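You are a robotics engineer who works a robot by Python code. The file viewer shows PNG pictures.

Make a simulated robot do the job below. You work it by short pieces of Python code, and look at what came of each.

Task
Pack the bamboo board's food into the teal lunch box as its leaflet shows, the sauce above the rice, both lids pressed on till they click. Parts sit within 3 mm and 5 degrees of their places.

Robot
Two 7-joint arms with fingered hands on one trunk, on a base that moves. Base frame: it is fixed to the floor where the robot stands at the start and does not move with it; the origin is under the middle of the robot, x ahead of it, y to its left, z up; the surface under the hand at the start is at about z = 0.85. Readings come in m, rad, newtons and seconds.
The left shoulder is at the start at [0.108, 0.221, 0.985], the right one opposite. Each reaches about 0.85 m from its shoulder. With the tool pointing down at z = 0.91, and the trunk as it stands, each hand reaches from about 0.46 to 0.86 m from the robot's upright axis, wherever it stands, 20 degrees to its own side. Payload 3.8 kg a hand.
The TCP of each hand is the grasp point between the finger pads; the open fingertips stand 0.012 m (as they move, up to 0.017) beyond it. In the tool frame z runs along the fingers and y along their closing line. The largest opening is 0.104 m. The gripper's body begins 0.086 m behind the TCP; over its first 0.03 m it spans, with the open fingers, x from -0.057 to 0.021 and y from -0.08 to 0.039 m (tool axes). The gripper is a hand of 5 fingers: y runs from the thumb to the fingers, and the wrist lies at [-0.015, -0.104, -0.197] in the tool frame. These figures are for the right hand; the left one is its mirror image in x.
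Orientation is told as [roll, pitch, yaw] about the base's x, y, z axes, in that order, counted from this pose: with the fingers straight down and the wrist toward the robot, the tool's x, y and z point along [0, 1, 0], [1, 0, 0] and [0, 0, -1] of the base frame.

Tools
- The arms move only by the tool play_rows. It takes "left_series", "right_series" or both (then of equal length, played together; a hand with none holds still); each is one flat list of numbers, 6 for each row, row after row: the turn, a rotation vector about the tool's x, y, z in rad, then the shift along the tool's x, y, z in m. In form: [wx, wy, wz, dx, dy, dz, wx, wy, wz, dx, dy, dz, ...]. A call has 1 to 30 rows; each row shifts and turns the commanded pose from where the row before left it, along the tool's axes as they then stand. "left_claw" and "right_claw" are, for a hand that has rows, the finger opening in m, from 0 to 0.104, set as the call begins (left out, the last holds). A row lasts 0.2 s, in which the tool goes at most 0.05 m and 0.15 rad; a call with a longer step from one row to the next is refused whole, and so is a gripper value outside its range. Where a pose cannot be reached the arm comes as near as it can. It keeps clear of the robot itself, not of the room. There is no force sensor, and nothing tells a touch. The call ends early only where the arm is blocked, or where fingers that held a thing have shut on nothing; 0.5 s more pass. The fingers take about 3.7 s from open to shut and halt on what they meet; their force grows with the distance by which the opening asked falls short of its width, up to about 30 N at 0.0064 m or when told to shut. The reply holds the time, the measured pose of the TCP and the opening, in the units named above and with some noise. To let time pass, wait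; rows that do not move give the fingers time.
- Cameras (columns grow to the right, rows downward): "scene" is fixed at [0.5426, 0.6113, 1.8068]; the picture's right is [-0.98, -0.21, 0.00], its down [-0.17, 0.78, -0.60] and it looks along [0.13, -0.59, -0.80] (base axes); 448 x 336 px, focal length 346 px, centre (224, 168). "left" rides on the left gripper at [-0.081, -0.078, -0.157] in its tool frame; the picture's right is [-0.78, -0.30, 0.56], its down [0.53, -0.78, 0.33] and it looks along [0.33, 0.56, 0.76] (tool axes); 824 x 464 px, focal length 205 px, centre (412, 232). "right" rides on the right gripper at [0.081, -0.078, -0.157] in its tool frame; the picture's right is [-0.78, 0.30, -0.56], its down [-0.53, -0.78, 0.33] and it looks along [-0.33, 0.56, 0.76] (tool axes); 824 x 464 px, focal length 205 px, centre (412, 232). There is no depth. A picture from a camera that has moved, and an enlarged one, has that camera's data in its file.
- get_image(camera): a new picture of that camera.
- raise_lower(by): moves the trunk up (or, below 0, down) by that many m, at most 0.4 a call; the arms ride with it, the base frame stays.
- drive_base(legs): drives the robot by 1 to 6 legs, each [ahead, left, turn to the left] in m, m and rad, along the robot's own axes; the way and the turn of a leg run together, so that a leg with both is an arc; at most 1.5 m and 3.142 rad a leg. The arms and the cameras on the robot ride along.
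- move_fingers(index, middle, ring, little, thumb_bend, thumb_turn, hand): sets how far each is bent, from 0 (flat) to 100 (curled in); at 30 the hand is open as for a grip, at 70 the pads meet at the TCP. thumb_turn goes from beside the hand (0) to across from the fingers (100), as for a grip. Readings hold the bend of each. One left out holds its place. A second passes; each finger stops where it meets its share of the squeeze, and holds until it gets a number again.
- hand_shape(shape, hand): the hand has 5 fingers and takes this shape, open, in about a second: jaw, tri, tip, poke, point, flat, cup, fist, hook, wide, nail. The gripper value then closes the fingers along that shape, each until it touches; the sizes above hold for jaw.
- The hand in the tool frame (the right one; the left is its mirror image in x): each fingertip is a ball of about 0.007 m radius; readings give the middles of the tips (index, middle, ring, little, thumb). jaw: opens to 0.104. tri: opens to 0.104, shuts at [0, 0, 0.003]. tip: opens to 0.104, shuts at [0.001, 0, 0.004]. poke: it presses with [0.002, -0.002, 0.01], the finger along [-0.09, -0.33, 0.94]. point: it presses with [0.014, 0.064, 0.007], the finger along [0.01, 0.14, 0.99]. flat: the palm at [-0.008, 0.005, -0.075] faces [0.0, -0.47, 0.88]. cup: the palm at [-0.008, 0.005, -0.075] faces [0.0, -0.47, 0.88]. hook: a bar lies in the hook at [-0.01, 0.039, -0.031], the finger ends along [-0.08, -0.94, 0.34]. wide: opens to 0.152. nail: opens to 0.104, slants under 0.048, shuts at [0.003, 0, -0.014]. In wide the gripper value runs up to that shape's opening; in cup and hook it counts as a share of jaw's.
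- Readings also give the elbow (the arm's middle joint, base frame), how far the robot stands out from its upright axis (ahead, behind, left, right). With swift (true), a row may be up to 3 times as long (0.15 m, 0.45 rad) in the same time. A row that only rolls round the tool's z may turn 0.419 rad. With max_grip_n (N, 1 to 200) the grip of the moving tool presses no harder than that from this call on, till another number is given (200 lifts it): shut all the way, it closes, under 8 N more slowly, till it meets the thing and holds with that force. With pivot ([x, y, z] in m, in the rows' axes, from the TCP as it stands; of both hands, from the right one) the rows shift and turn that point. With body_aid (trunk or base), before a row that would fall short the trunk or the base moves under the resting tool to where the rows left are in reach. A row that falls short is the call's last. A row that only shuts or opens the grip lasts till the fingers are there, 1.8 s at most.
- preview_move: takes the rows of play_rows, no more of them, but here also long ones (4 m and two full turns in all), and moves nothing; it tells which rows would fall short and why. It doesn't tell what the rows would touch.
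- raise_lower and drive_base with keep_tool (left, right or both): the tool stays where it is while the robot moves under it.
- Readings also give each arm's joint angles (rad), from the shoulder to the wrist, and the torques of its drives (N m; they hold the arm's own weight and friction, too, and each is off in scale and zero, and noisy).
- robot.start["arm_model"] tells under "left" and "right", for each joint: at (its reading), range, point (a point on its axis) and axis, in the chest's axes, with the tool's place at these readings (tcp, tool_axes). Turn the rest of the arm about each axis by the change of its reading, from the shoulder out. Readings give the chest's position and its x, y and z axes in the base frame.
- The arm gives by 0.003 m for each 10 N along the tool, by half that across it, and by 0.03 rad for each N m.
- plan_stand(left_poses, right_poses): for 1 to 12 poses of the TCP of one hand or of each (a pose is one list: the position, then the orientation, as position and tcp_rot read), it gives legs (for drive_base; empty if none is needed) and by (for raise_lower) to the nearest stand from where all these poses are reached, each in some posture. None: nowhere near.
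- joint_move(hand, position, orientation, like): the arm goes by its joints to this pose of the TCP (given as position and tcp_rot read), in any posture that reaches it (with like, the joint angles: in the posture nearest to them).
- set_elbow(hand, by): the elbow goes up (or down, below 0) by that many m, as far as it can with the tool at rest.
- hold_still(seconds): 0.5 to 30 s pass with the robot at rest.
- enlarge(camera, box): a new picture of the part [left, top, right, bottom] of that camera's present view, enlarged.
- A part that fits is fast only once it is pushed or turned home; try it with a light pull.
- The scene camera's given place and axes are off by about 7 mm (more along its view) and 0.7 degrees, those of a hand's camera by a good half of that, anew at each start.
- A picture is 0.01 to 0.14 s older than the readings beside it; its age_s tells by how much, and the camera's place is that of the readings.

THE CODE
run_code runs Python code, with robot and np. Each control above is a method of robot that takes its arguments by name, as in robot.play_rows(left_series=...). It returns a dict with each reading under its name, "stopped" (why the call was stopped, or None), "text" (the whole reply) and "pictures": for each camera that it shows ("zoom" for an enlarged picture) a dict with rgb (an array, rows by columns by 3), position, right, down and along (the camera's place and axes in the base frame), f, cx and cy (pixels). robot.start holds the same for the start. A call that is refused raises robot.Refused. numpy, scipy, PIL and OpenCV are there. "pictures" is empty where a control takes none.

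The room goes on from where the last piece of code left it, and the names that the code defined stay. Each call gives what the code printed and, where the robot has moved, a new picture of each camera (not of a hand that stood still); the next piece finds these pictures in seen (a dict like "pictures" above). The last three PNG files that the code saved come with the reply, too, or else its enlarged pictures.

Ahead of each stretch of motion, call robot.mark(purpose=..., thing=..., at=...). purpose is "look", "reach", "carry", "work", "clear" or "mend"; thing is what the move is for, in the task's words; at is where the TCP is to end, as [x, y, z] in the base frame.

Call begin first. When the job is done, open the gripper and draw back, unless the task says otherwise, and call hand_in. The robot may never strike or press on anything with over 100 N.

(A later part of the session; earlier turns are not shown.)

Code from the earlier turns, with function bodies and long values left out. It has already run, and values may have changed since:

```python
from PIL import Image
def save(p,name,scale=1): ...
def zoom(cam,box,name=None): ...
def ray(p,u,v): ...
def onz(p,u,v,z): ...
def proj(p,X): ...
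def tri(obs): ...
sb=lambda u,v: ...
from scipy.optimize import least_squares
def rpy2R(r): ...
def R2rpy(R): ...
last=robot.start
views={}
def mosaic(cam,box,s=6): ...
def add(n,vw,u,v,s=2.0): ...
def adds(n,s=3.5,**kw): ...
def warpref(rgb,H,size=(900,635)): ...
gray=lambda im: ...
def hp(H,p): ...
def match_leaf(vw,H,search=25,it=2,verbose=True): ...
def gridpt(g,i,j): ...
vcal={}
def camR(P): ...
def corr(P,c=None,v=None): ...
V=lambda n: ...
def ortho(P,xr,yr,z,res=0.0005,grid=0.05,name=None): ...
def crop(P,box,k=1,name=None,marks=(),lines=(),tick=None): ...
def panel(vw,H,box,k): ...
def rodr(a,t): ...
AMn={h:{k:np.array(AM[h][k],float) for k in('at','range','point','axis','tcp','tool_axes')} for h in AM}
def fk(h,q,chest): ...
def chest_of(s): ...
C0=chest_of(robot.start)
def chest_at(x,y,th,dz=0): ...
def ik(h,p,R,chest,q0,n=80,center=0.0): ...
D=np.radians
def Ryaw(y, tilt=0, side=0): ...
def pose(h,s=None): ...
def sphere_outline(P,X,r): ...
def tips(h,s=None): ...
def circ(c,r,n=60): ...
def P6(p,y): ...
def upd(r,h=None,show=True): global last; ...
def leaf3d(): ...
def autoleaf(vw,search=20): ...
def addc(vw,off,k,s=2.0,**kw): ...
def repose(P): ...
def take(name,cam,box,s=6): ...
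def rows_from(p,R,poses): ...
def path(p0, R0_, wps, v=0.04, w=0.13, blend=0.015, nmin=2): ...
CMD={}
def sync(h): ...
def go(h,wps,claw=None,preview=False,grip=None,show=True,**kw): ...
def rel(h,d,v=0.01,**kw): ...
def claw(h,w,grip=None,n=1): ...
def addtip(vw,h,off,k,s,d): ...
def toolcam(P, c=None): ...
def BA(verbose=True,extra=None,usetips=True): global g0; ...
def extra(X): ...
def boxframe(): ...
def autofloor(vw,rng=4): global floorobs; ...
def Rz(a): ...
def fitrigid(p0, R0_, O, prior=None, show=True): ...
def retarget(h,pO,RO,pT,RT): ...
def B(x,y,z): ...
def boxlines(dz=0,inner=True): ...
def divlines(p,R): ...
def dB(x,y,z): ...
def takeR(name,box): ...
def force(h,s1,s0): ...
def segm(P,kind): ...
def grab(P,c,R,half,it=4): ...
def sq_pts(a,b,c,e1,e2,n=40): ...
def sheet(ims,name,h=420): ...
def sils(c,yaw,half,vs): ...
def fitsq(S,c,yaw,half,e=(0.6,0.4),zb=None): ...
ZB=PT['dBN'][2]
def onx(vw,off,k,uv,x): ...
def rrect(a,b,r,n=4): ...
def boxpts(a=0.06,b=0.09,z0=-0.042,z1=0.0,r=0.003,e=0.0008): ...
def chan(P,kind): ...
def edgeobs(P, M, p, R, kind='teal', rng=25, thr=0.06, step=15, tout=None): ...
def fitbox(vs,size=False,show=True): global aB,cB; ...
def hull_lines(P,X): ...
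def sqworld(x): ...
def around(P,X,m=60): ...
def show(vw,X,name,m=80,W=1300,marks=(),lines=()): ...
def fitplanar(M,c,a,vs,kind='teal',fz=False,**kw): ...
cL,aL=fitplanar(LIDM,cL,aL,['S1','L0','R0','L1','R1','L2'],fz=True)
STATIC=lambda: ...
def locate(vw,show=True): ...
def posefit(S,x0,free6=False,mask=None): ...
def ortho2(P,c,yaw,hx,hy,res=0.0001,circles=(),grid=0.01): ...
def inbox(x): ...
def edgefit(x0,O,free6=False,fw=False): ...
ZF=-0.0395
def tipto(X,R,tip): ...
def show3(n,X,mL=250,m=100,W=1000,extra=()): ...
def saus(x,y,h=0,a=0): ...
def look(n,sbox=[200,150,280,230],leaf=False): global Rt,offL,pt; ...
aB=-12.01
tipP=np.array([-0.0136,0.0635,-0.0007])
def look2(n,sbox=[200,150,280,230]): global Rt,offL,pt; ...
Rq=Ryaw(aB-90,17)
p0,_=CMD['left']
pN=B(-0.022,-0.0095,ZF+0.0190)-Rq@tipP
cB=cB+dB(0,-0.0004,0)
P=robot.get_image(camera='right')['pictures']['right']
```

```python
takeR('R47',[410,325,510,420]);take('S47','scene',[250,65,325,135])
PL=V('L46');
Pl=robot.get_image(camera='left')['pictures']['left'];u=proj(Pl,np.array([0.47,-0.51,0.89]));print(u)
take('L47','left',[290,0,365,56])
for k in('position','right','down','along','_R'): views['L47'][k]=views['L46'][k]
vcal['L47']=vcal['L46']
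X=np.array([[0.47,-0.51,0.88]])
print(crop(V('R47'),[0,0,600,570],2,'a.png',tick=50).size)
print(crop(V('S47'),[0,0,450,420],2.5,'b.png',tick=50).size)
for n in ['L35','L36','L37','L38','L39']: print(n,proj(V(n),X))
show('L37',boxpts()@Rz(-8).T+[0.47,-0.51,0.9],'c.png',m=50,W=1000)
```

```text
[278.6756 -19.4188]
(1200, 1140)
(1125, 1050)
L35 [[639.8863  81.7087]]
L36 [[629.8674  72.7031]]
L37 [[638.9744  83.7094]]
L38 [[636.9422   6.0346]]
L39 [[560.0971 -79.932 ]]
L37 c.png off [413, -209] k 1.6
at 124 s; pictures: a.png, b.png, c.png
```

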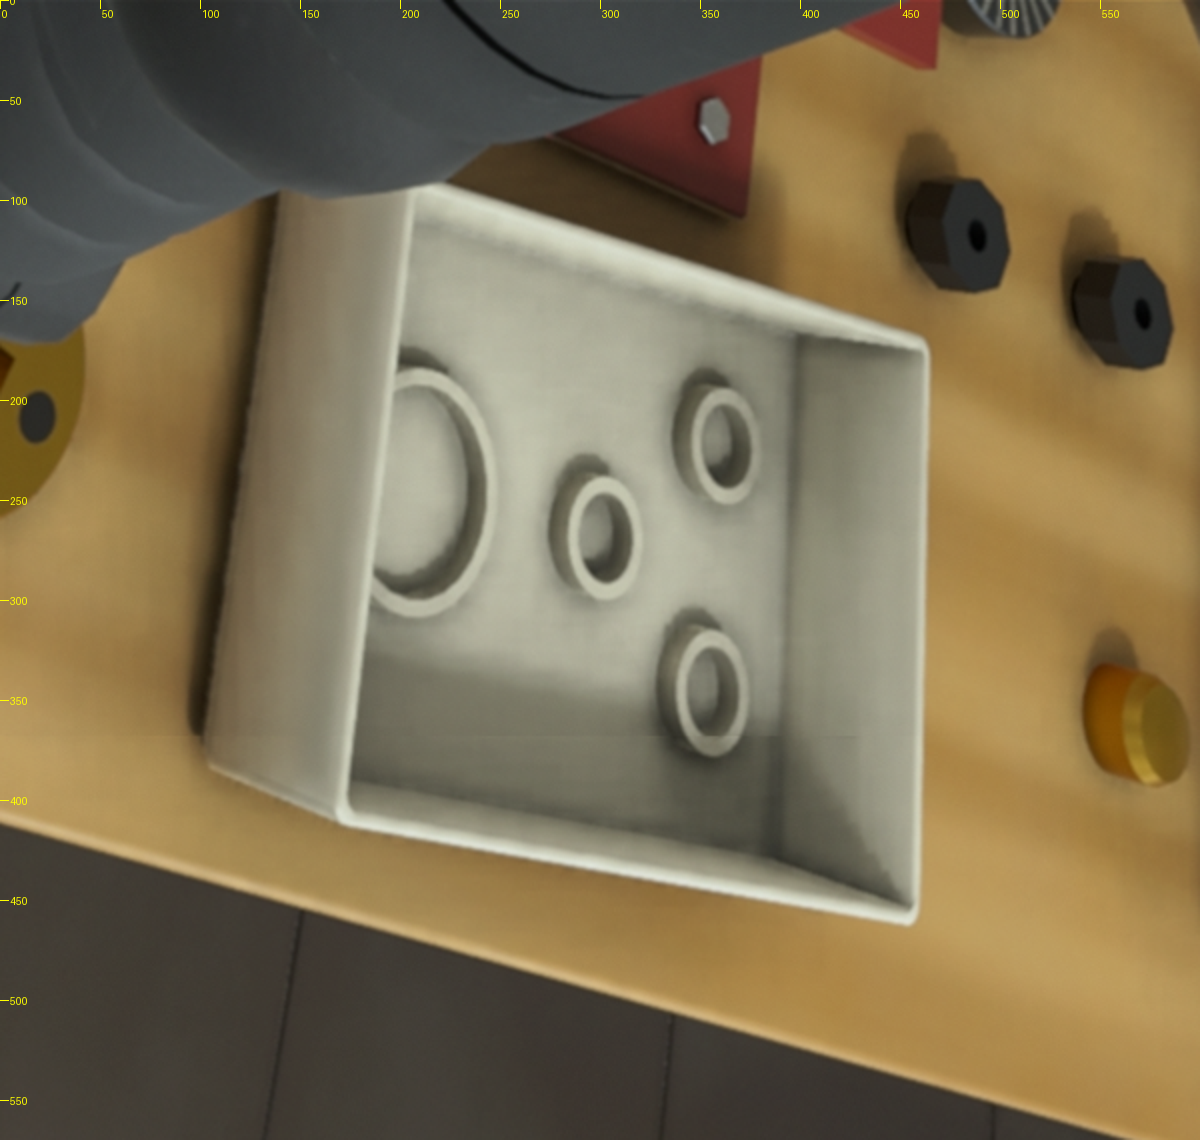

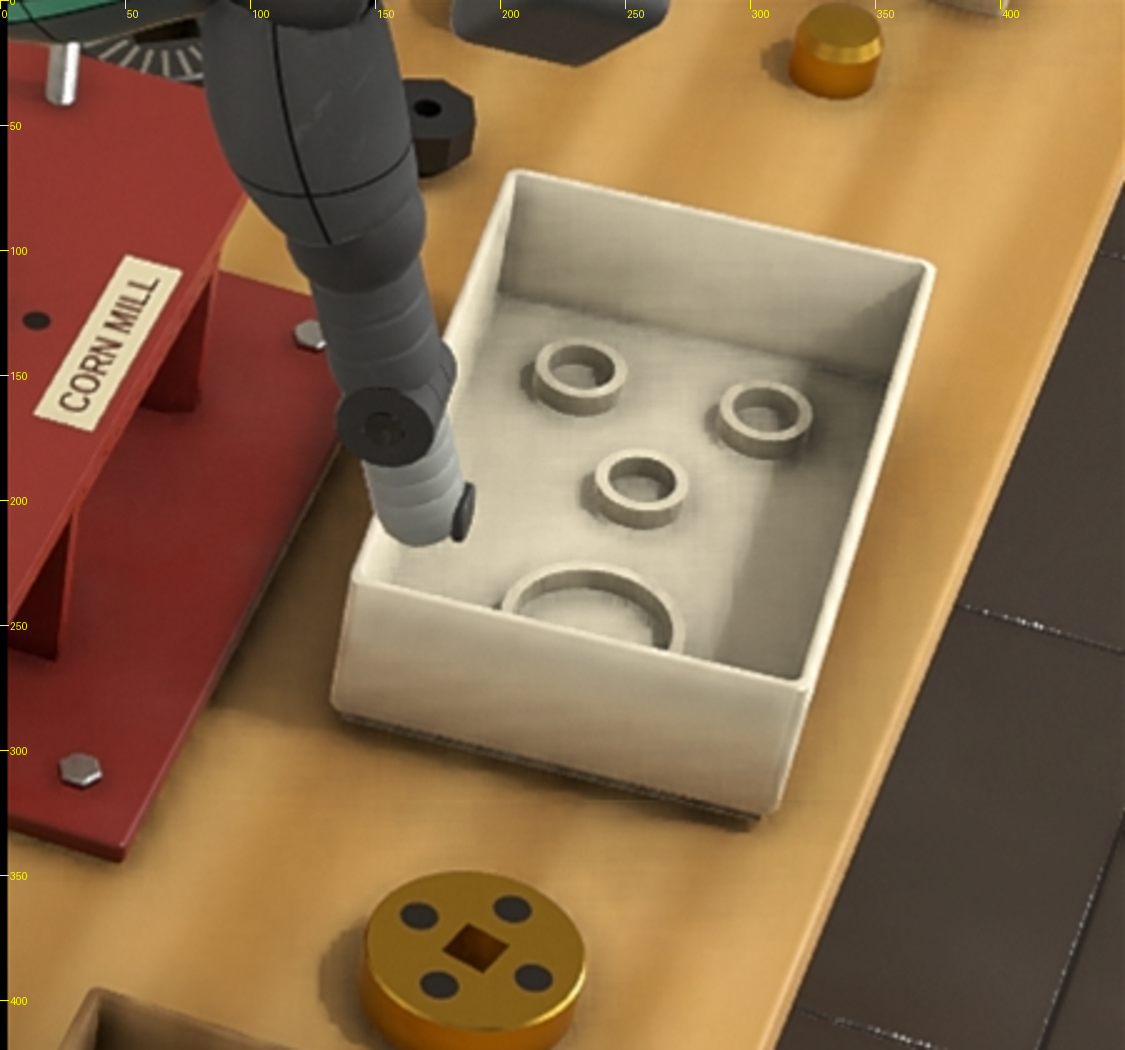

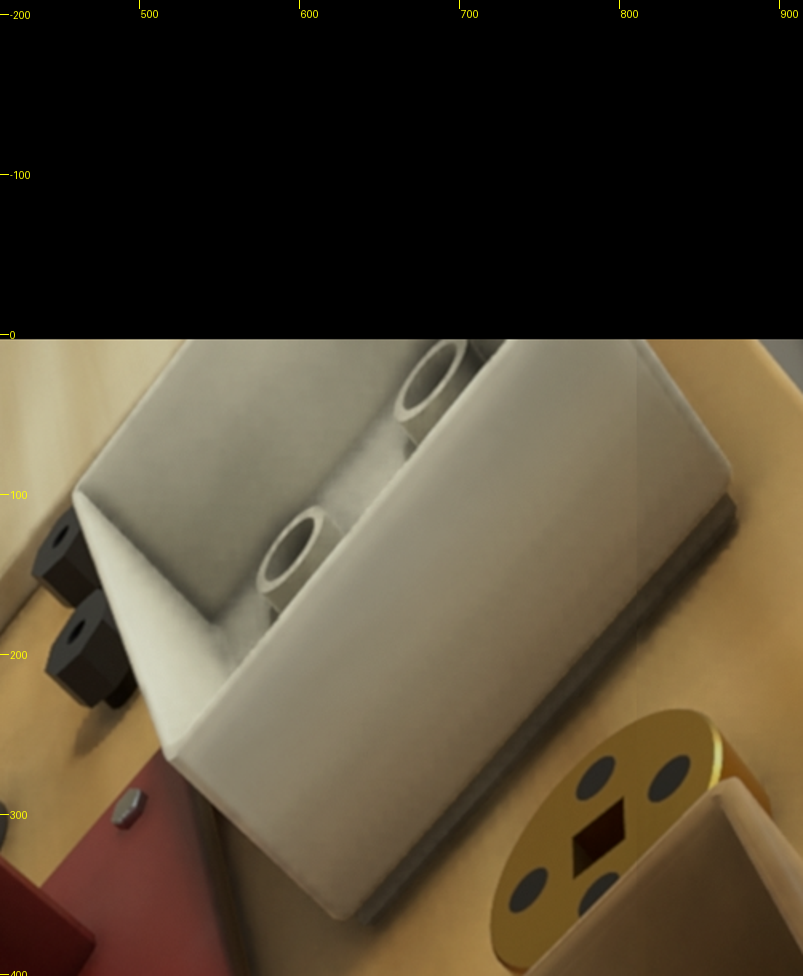

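```python
def T3(r=None,s=None,l=None):
    o=[]
    if r: o.append((V('R47'),r[0]/2,r[1]/2))
    if s: o.append((V('S47'),s[0]/2.5,s[1]/2.5))
    if l: o.append((V('L37'),413+l[0]/1.6,-209+l[1]/1.6))
    return tri(o)
for n,a in dict(FR=((923,345),(515,176),(78,493)),FL=(None,(358,576),(172,756)),NR=((911,917),(928,267)),NL=((343,814),(803,684)),bNL=((207,765),(772,811),(730,480)),bFL=(None,(335,706),(340,917)),rfar=((724,444),(580,368),(290,550)),rnear=((711,691),(766,410),(430,380)),rmid=((603,537),(641,480))).items():
    print(n,T3(*a))
a_,b_=0.0583,0.0883
O=[('R47',(0,0),2,(923,345),(a_,-b_,0)),('R47',(0,0),2,(911,917),(-a_,-b_,0)),('R47',(0,0),2,(343,814),(-a_,b_,0)),
   ('S47',(0,0),2.5,(515,176),(a_,-b_,0)),('S47',(0,0),2.5,(928,267),(-a_,-b_,0)),('S47',(0,0),2.5,(803,684),(-a_,b_,0)),('S47',(0,0),2.5,(358,576),(a_,b_,0)),
   ('L37',(413,-209),1.6,(78,493),(a_,-b_,0)),('L37',(413,-209),1.6,(172,756),(a_,b_,0))]
cT,RT_=fitrigid(np.array([0.47,-0.51,0.9]),Rz(-8),O,prior=[1,1,1,1e-5,1e-5,1]);aT=np.degrees(np.arctan2(RT_[1,0],RT_[0,0]));print(cT,aT)
```

```text
FR (array([ 0.518 , -0.5969,  0.9016]), [0.0005031607871662547, 0.0005995671240942689, 0.00011968277177497532])
FL (array([ 0.5425, -0.425 ,  0.9009]), [0.00042165005706910354, 0.0004216500570691081])
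NR (array([ 0.4036, -0.5771,  0.9048]), [7.394048697368924e-05, 7.39404869735851e-05])
NL (array([ 0.4268, -0.408 ,  0.9016]), [5.5370346824664725e-05, 5.537034682470793e-05])
bNL (array([ 0.4263, -0.408 ,  0.8567]), [0.0005728239633093873, 0.000246719365672976, 0.0006988574505247511])
bFL (array([ 0.5427, -0.4214,  0.8585]), [0.00030165551171988084, 0.0003016555117198088])
rfar (array([ 0.491 , -0.5609,  0.8674]), [8.845044940859367e-05, 4.983242843199978e-05, 3.912022626484008e-05])
rnear (array([ 0.4393, -0.5549,  0.8667]), [0.0001522956007347372, 0.00038672100553677343, 0.0003926658790861194])
rmid (array([ 0.4708, -0.5164,  0.8686]), [1.5595140861522247e-05, 1.559514086182652e-05])
res [ 0.7  0.4  1.2 -0.4 -1.4 -0.7 -0.5 -1.8  0.7 -0.7 -0.6  1.  -0.8  1.   0.   0.2  1.  -0.8  0.   0.   0.   0.  -0.   0. ] sd [0.0002 0.0005 0.0003 0.     0.     0.0016]
[ 0.4726 -0.5031  0.9012] -7.944181904322861
at 124 s; pictures: none, as the robot has not moved
```

```python
bx,by,bt=last['robot x, y, heading'];ch=chest_of(last)
Cl=(rodr([0,0,1],-bt)@(ch[0]-[bx,by,0]),rodr([0,0,1],-bt)@ch[1]);print(Cl,C0)
def chest2(x,y,th): 
    R=rodr([0,0,1],th);return R@Cl[0]+[x,y,0],R@Cl[1]
qL=np.array(last['left_joint angles']);qR=np.array(last['right_joint angles'])
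print(AMn['right']['range'].T,AMn['left']['range'].T)
RP=[(cT+[0,0,-0.012],Ryaw(-8)),(cT+[0,0,0.08],Ryaw(-8)),(B(0,0,0.08),Ryaw(-12)),(B(0,0,0.03),Ryaw(-12))]
LP=[(np.array([0.872,0.228,0.88]),Ryaw(-30)),(np.array([0.817,0.363,0.88]),Ryaw(-20)),(np.array([0.80,0.236,0.88]),Ryaw(-50)),(np.array([0.805,0.179,0.88]),Ryaw(-20)),(B(0.026,-0.055,0.025),Ryaw(-57)),(B(-0.026,-0.055,0.025),Ryaw(-147)),(B(-0.026,-0.055,0.025),Ryaw(33)),(B(0,-0.014,0.025),Ryaw(-12)),(B(0,0.045,0.025),Ryaw(-20)),(cL+[0,0,0.012],Ryaw(-15)),(B(0,0,0.06),Ryaw(-12))]
def ev(x,y,th,f=chest2):
    c=f(x,y,D(th));o=[]
    q=qR
    for p,R in RP:
        q,e,m,Ps=ik('right',p,R,c,q,center=0.2);o.append(m if e<0.001 else -e)
    for p,R in LP:
        q,e,m,Ps=ik('left',p,R,c,qL,center=0.2);o.append(m if e<0.001 else -e)
    return np.array(o)
import time;t=time.time()
for s in [(0.08,0,-12),(0.10,0.0,-14.5),(0.06,-0.03,-14.5),(0.1,-0.05,-14.5),(0.12,0.05,-14.5),(0.13,0.0,-14.5),(0.09,0.05,-20),(0.06,-0.06,-8),(0.04,0,-14.5)]:
    print(s,ev(*s).round(2))
print(time.time()-t)
```

```text
(array([ 0.0306, -0.0013,  1.0912]), array([[ 0.9761,  0.002 ,  0.2172],
       [-0.002 ,  1.    , -0.0003],
       [-0.2172, -0.0001,  0.9761]])) (array([0.0715, 0.0005, 0.9983]), array([[ 0.9377,  0.    ,  0.3476],
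       [ 0.    ,  1.    ,  0.    ],
       [-0.3476,  0.    ,  0.9377]]))
[[-1.1519 -0.4014 -2.5656  0.0349 -2.8623 -2.0071 -3.002 ]
 [ 2.9671  2.5656  2.5656  2.5133  2.8623  2.0071  3.002 ]] [[-1.1519 -0.4014 -2.5656  0.0349 -2.8623 -2.0071 -3.002 ]
 [ 2.9671  2.5656  2.5656  2.5133  2.8623  2.0071  3.002 ]]
(0.08, 0, -12) [0.21 0.16 0.53 0.52 0.67 0.96 0.81 0.96 0.62 0.34 0.3  0.38 0.33 0.39 0.39]
(0.1, 0.0, -14.5) [0.2  0.16 0.49 0.48 0.94 1.   0.86 0.97 0.5  0.38 0.29 0.28 0.22 0.29 0.28]
(0.06, -0.03, -14.5) [0.32 0.27 0.35 0.34 0.35 0.75 0.77 0.98 0.61 0.31 0.27 0.36 0.34 0.47 0.37]
(0.1, -0.05, -14.5) [0.32 0.32 0.33 0.32 0.85 0.97 0.82 1.   0.42 0.36 0.25 0.19 0.18 0.34 0.2 ]
(0.12, 0.05, -14.5) [ 0.   -0.    0.59  0.61  0.96  1.03  0.92  0.89  0.52  0.42  0.31  0.33  0.23  0.19  0.33]
(0.13, 0.0, -14.5) [0.18 0.12 0.52 0.51 0.97 1.04 0.92 0.84 0.39 0.42 0.29 0.18 0.12 0.18 0.19]
(0.09, 0.05, -20) [0.03 0.01 0.52 0.51 0.97 1.05 0.93 0.94 0.54 0.4  0.28 0.33 0.25 0.24 0.33]
(0.06, -0.06, -8) [ 0.35  0.36  0.4   0.39 -0.03  0.16  0.54  0.97  0.68  0.28  0.31  0.41  0.41  0.58  0.43]
(0.04, 0, -14.5) [ 0.22  0.17  0.41  0.41 -0.01  0.67  0.74  0.97  0.73  0.29  0.29  0.48  0.44  0.52  0.49]
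2.2578446865081787
at 124 s; pictures: none, as the robot has not moved
```

```python
takeR('R48',[40,80,250,200]);take('S48','scene',[120,215,180,305])
crop(V('R48'),[0,0,1260,720],1.3,'a.png',tick=100)
crop(V('S48'),[0,0,360,540],2.5,'b.png',tick=50)
X=np.array([[0.872,0.228,0.88],[0.80,0.236,0.88],[0.817,0.363,0.88],[0.805,0.179,0.88],[0.799,0.289,0.87]])
for n in views:
    if n[0]=='L':
        try:
            P=V(n);q=proj(P,X);d=(X-P['position'])@P['along'];H,W=P['rgb'].shape[:2]
            ok=(d>0)&(q[:,0]>0)&(q[:,0]<W)&(q[:,1]>0)&(q[:,1]<H)
            if ok.any(): print(n,P['position'].round(3),ok.astype(int),'elev',np.degrees(np.arcsin((P['position'][2]-0.87)/np.linalg.norm(X-P['position'],axis=1))).round())
        except Exception as e: print(n,e)
```

```text
L0 [0.476 0.151 1.296] [1 1 1 1 1] elev [47. 53. 47. 53. 50.]
L1 [0.689 0.224 1.375] [1 1 1 1 1] elev [73. 84. 72. 82. 76.]
L2 [0.818 0.489 1.075] [1 1 1 1 1] elev [38. 40. 62. 34. 46.]
L3 [0.819 0.484 1.045] [1 0 1 0 0] elev [34. 36. 59. 30. 42.]
L8 [0.724 0.213 1.072] [0 0 0 1 0] elev [56. 76. 51. 73. 62.]
L9 [0.724 0.212 1.049] [0 0 0 1 0] elev [53. 73. 47. 70. 59.]
L10 [0.723 0.212 1.057] [0 0 0 1 0] elev [54. 74. 48. 71. 60.]
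L11 [0.652 0.121 1.07 ] [1 1 0 1 0] elev [40. 49. 35. 53. 42.]
L12 [0.696 0.024 1.035] [1 1 1 1 1] elev [32. 36. 25. 42. 30.]
L13 [0.697 0.024 1.051] [1 1 1 1 1] elev [35. 38. 27. 45. 33.]
L14 [0.741 0.004 1.036] [1 1 1 1 1] elev [33. 35. 25. 43. 30.]
L15 [0.739 0.004 1.037] [1 1 0 1 0] elev [33. 36. 25. 43. 30.]
L23 [ 0.49  -0.126  1.026] [0 0 0 1 0] elev [17. 18. 15. 20. 17.]
L24 [ 0.498 -0.097  1.027] [1 1 1 1 1] elev [18. 19. 16. 21. 18.]
L25 [0.72  0.018 1.045] [1 0 0 1 0] elev [35. 38. 26. 45. 32.]
L26 [0.722 0.02  1.022] [1 0 0 1 0] elev [31. 34. 23. 42. 29.]
L28 [ 0.496 -0.101  1.046] [1 1 1 1 1] elev [20. 21. 17. 23. 20.]
L29 [ 0.493 -0.117  1.028] [1 1 1 1 1] elev [17. 19. 15. 20. 17.]
code77:11: RuntimeWarning: invalid value encountered in arcsin
  if ok.any(): print(n,P['position'].round(3),ok.astype(int),'elev',np.degrees(np.arcsin((P['position'][2]-0.87)/np.linalg.norm(X-P['position'],axis=1))).round())
L30 [0.815 0.206 1.055] [1 1 1 1 1] elev [86. nan 52. nan 66.]
L31 [0.816 0.206 1.033] [1 1 1 1 1] elev [82. nan 48. nan 62.]
at 124 s; pictures: a.png, b.png
```

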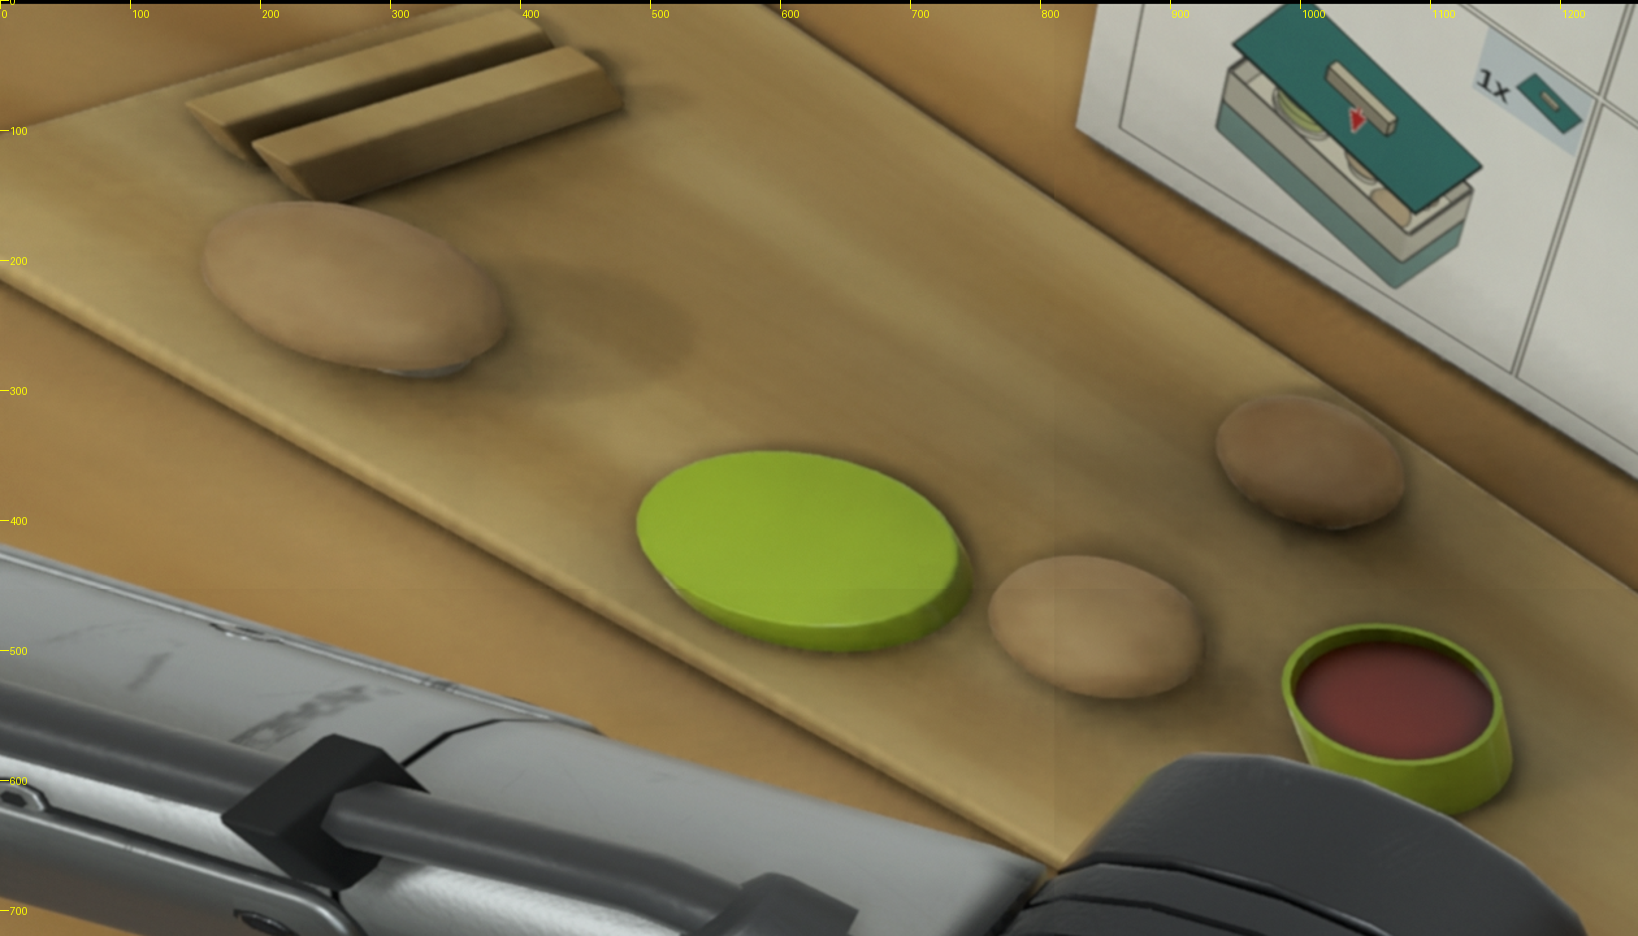

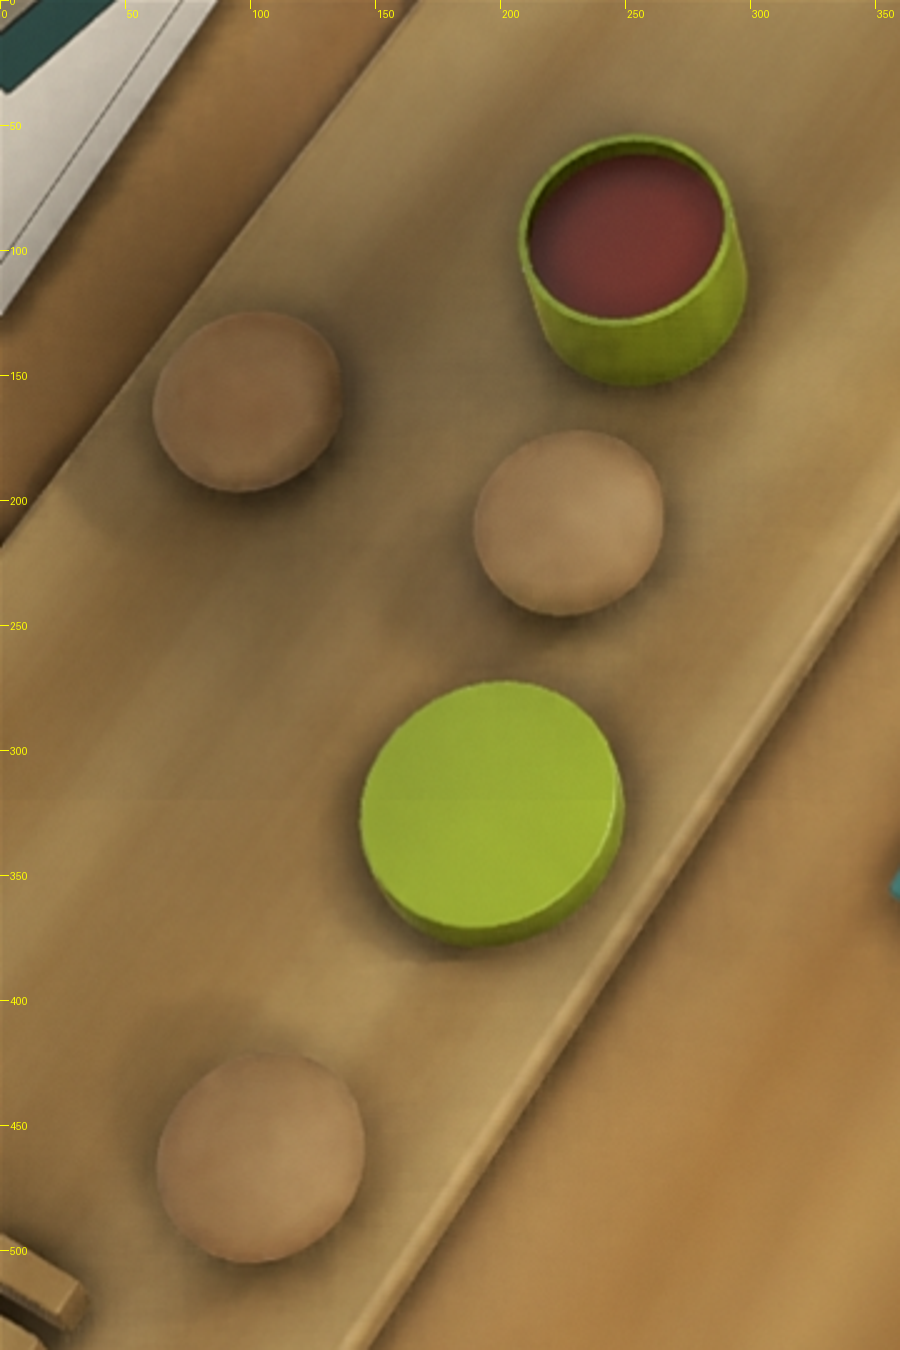

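```python
cv={}
cv['L29']=show('L29',X,'a.png',m=120,W=1400)
cv['L2']=show('L2',X,'b.png',m=170,W=1400)
cv['L30']=show('L30',X,'c.png',m=200,W=1400)
```

```text
L29 a.png off [566, 1399] k 2.2
L2 b.png off [1541, 766] k 1.7
L30 c.png off [1183, 1309] k 0.7
at 124 s; pictures: a.png, b.png, c.png
```

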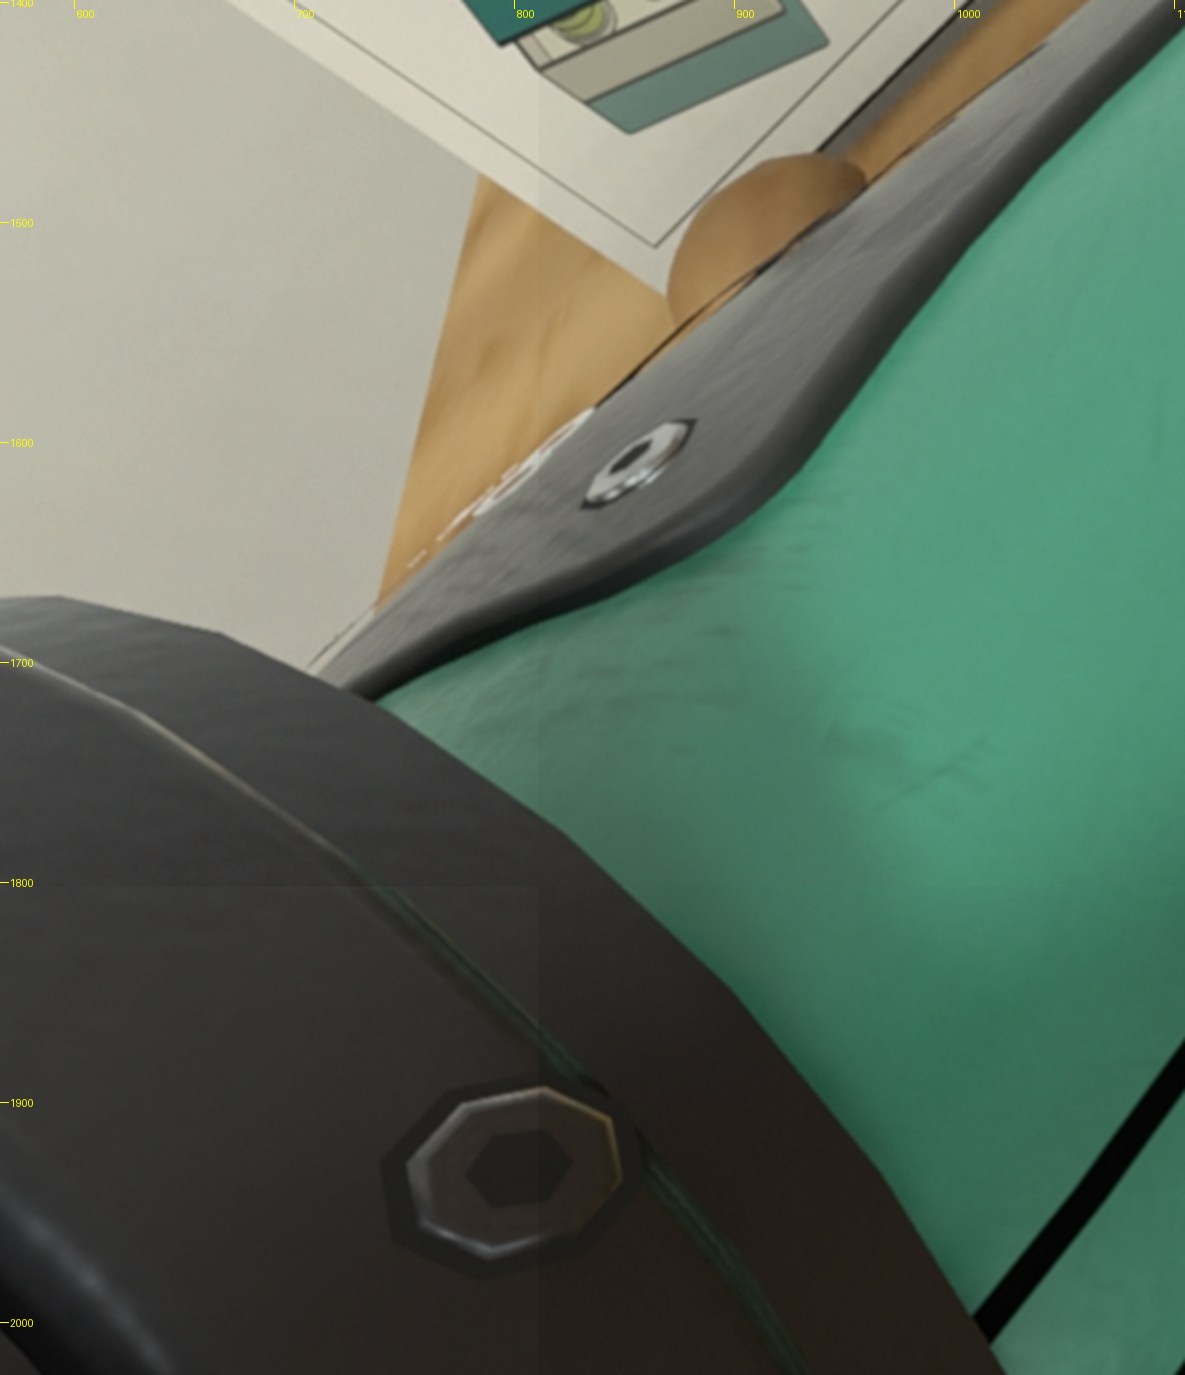

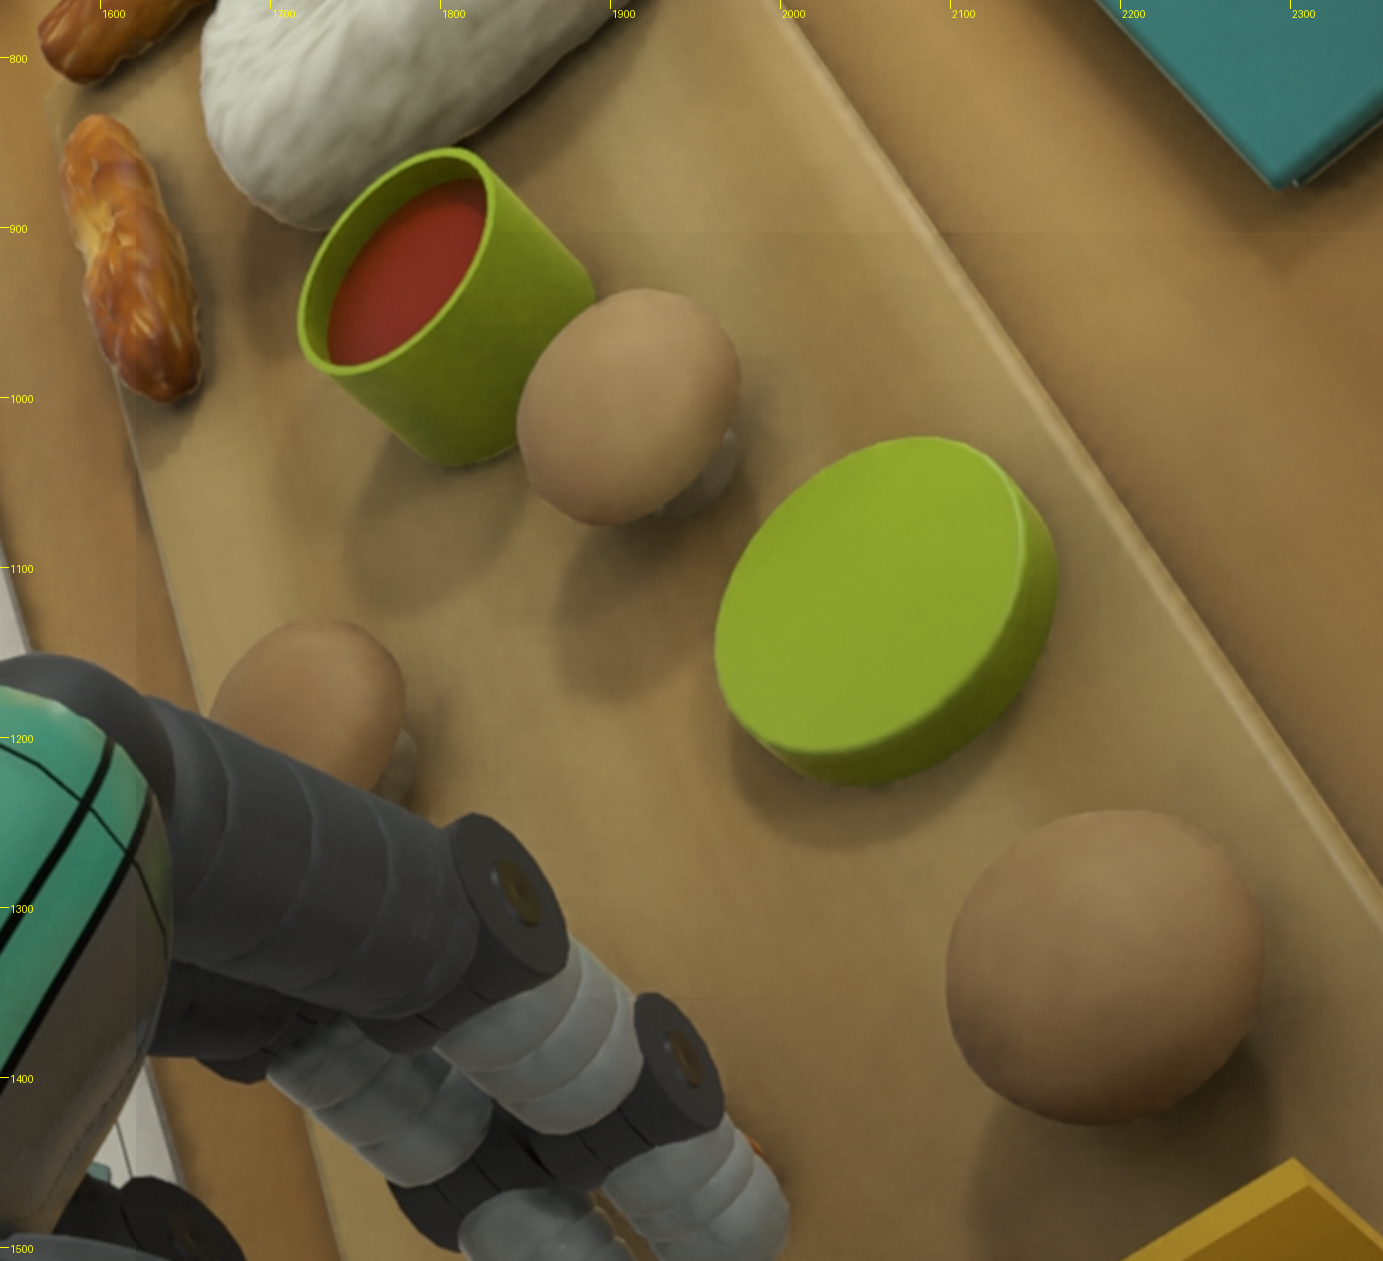

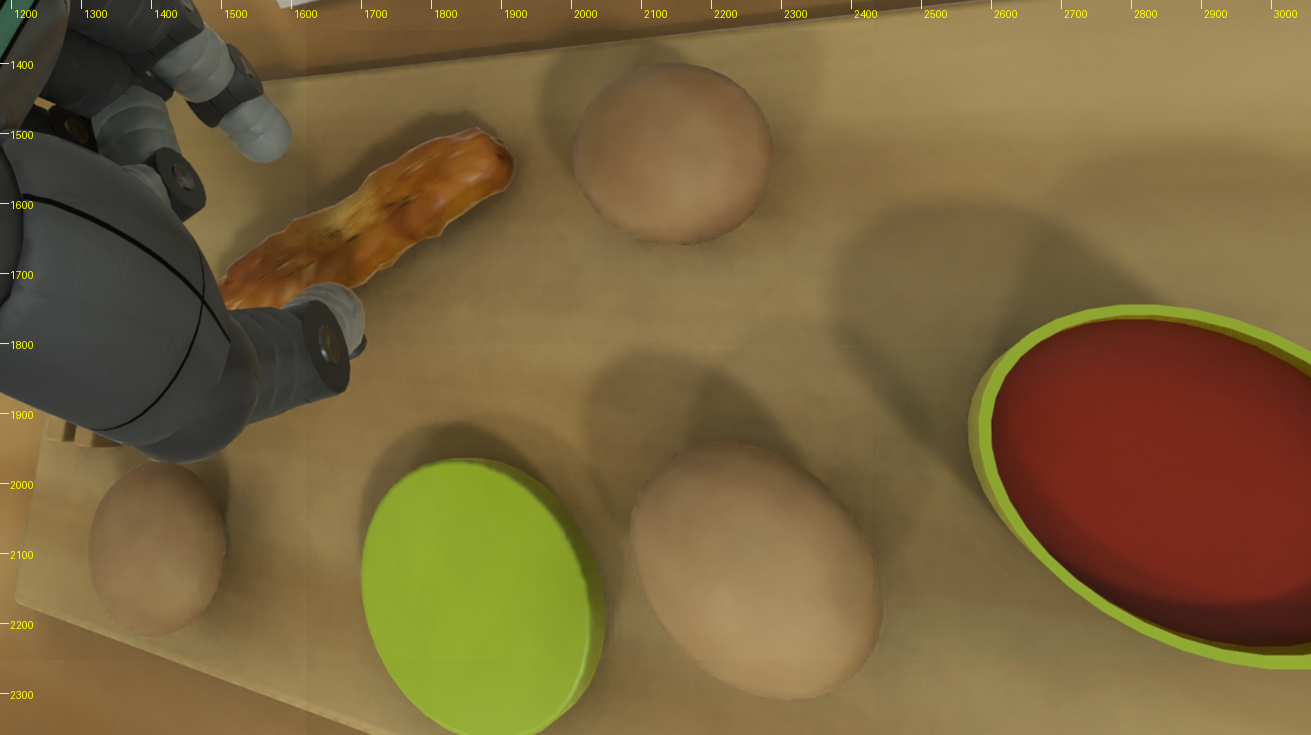

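```python
cv['S48']=('S48',(0,0),2.5);cv['R48']=('R48',(0,0),1.3)
DIR={'l':(0,-1),'r':(0,1),'t':(1,-1),'b':(1,1)}
th_=np.linspace(0,2*np.pi,120,endpoint=False)
def ring(c,r,R=np.eye(3)): return np.array(c)+np.c_[r*np.cos(th_),r*np.sin(th_),0*th_]@R.T
def ell(c,r,h,R=np.eye(3)): return np.array(c)+np.vstack([ring([0,0,h*np.sin(a)],r*np.cos(a)) for a in np.linspace(-1.5,1.5,41)])@R.T
def supres(X,O):
    r=[]
    for (vw,off,k),d in O:
        q=(proj(Vc(vw),X)-off)*k
        for s,val in d.items():
            ax,sg=DIR[s];r.append(((q[:,ax]*sg).max()*sg-val)/k)
    return np.array(r)
_vc={}
def Vc(n):
    if n not in _vc: _vc[n]=V(n)
    return _vc[n]
def supfit(fn,x0,show=True):
    _vc.clear()
    s=least_squares(lambda x:np.concatenate([supres(X,O) for X,O in fn(x)]),np.array(x0,float),x_scale=0.001,diff_step=None)
    if show: print(s.x.round(4),'res',s.fun.round(1))
    return s.x
def E(v,l=None,r=None,t=None,b=None): return (cv[v],{k:x for k,x in zip('lrtb',(l,r,t,b)) if x is not None})
OM={1:[E('L30',574,773,63,245),E('S48',153,342,311,492),E('R48',1216,1404,395,529),E('L2',None,405,619)],
    2:[E('L30',631,882,441,699),E('S48',474,664,430,615),E('R48',989,1202,555,698),E('L2',518,740,289,525)],
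    3:[E('L30',88,226,463,637),E('S48',158,364,1052,1262),E('R48',202,507,201,371),E('L2',946,1263,809,1125)]}
MU={}
for i in OM: MU[i]=supfit(lambda x:[(ell(x[:3],x[3],x[4]),OM[i])],np.r_[X[i-1],0.018,0.009])
print('stem');supfit(lambda x:[(ring([*MU[2][:2],x[1]],x[0]),[E('L2',None,737,None,517)]),(ring([*MU[1][:2],x[1]],x[0]),[E('L2',None,417)]),(ring([*MU[3][:2],x[1]],x[0]),[E('R48',b=377)])],[0.009,ZB])
supfit(lambda x:[(ring([*MU[2][:2],ZB],x[0]),[E('L2',None,737,None,517)]),(ring([*MU[1][:2],ZB],x[0]),[E('L2',None,417)]),(ring([*MU[3][:2],ZB],x[0]),[E('R48',b=377)])],[0.009])
print('cup');CUP=supfit(lambda x:[(ring(x[:3],x[3]),[E('S48',519,733,135,324),E('L2',298,495,148,375),E('L30',978,None,305,669),E('R48',1283,1503,623,766)]),(ring([x[0],x[1],x[4]],x[3]),[E('S48',None,746,None,384),E('L2',b=465),E('R48',r=1512)])],[0.805,0.179,0.888,0.021,ZB])
print('lid');GL=supfit(lambda x:[(ring(x[:3],x[3]),[E('S48',360,618,681,928),E('L2',715,1025,436,753),E('L30',361,592,458),E('R48',637,959,451,627)]),(ring([x[0],x[1],x[4]],x[3]),[E('S48',None,625,None,947),E('L2',None,1058,None,785),E('L30',r=604),E('R48',None,971,None,651)])],[0.799,0.289,0.87,0.024,ZB])
```

```text
[0.8687 0.2237 0.8772 0.0178 0.0129] res [-0.7  1.  -0.  -0.6  0.5 -0.  -0.1 -0.9  0.4 -1.2  0.4 -1.5  1.5  0.2]
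[0.8    0.2352 0.8774 0.0179 0.0127] res [-1.1  0.6  1.8 -1.   0.2 -0.2 -0.2 -0.7 -0.9  2.1  0.5 -0.8 -0.3  0.2  0.1  0.3]
[0.816  0.3608 0.877  0.0179 0.0132] res [-0.1 -0.7 -1.1 -0.8  0.5  0.4 -0.5 -0.8 -0.4 -1.3  1.2  1.9 -1.1  0.6  0.1 -0.4]
stem
[0.0073 0.8593] res [-0.6  0.4 -0.5  0.6]
[0.0088] res [-0.1  1.3 -1.3 -0.1]
cup
[0.8054 0.1785 0.8877 0.0208 0.8618] res [-0.2 -0.5 -0.3  0.8  0.1  0.5  0.9  0.5  1.3 -1.4  0.3 -1.5 -1.9  0.6 -0.5  0.2  0.2 -0.  -0.7]
lid
[0.7995 0.2885 0.8693 0.0238 0.8601] res [ 0.1 -0.3 -0.4 -0.3 -0.7  0.6  0.6  1.4 -0.3 -0.5  1.5 -0.5 -0.6  0.1  0.2 -0.6 -0.9 -1.   0.3  1.3  0.7 -0.6]
at 124 s; pictures: none, as the robot has not moved
```

```python
p0,_=CMD['left']
pH=np.array([0.70,0.19,0.99]);RH=Ryaw(-75)
print(ik('left',pH,RH,chest2(0.075,-0.03,D(-12)),qL,center=0.2)[:3],ik('left',pH,RH,chest_of(last),qL,center=0.2)[:3])
rel('left',dB(0,-0.0022,0),v=0.0012)
takeR('R49',[190,200,345,345])
Image.fromarray(ortho2(V('R49'),B(0,0,ZF+0.009),aB,0.065,0.095,grid=0.005)).save('b.png')
p0,_=CMD['left']
robot.mark(purpose='clear',thing='first sausage',at=pH.tolist())
wp=[(p0+[0,0,0.012],Rq,0.008),(p0+[0,0,0.05],Rq,0.03),(pH,RH)]
go('left',wp,preview=True)
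```

```text
(array([ 1.6766,  1.1206, -1.097 ,  1.3326,  1.9302, -1.5017, -0.8494]), np.float64(1.7562940276654393e-07), np.float64(0.5054152823144518)) (array([ 1.7041,  0.9996, -1.1641,  1.9362,  1.7207, -1.2578, -0.1121]), np.float64(2.902194673647345e-08), np.float64(0.5770214212718472))
left [0.6006 0.0485 0.8959] [   0.17   16.67 -101.81] w 0.0002 bend [29.0, 100.0, 100.0, 100.0, 99.0, 87.0] t 124.6
  rows 2 err mm [0.8 1.8 3. ] deg [-0.35 -0.09  0.15] tq [12.29, -1.08, 7.57, 0.37, 0.16, 0.36, -0.08]
10 rows; every row is in reach
left fingertips at the last pose, as now bent (base frame): [[0.704, 0.127, 0.991], [0.709, 0.201, 1.047], [0.722, 0.207, 1.053], [0.734, 0.209, 1.057], [0.692, 0.157, 1.017]]
at 125 s; pictures: scene, left, b.png
```

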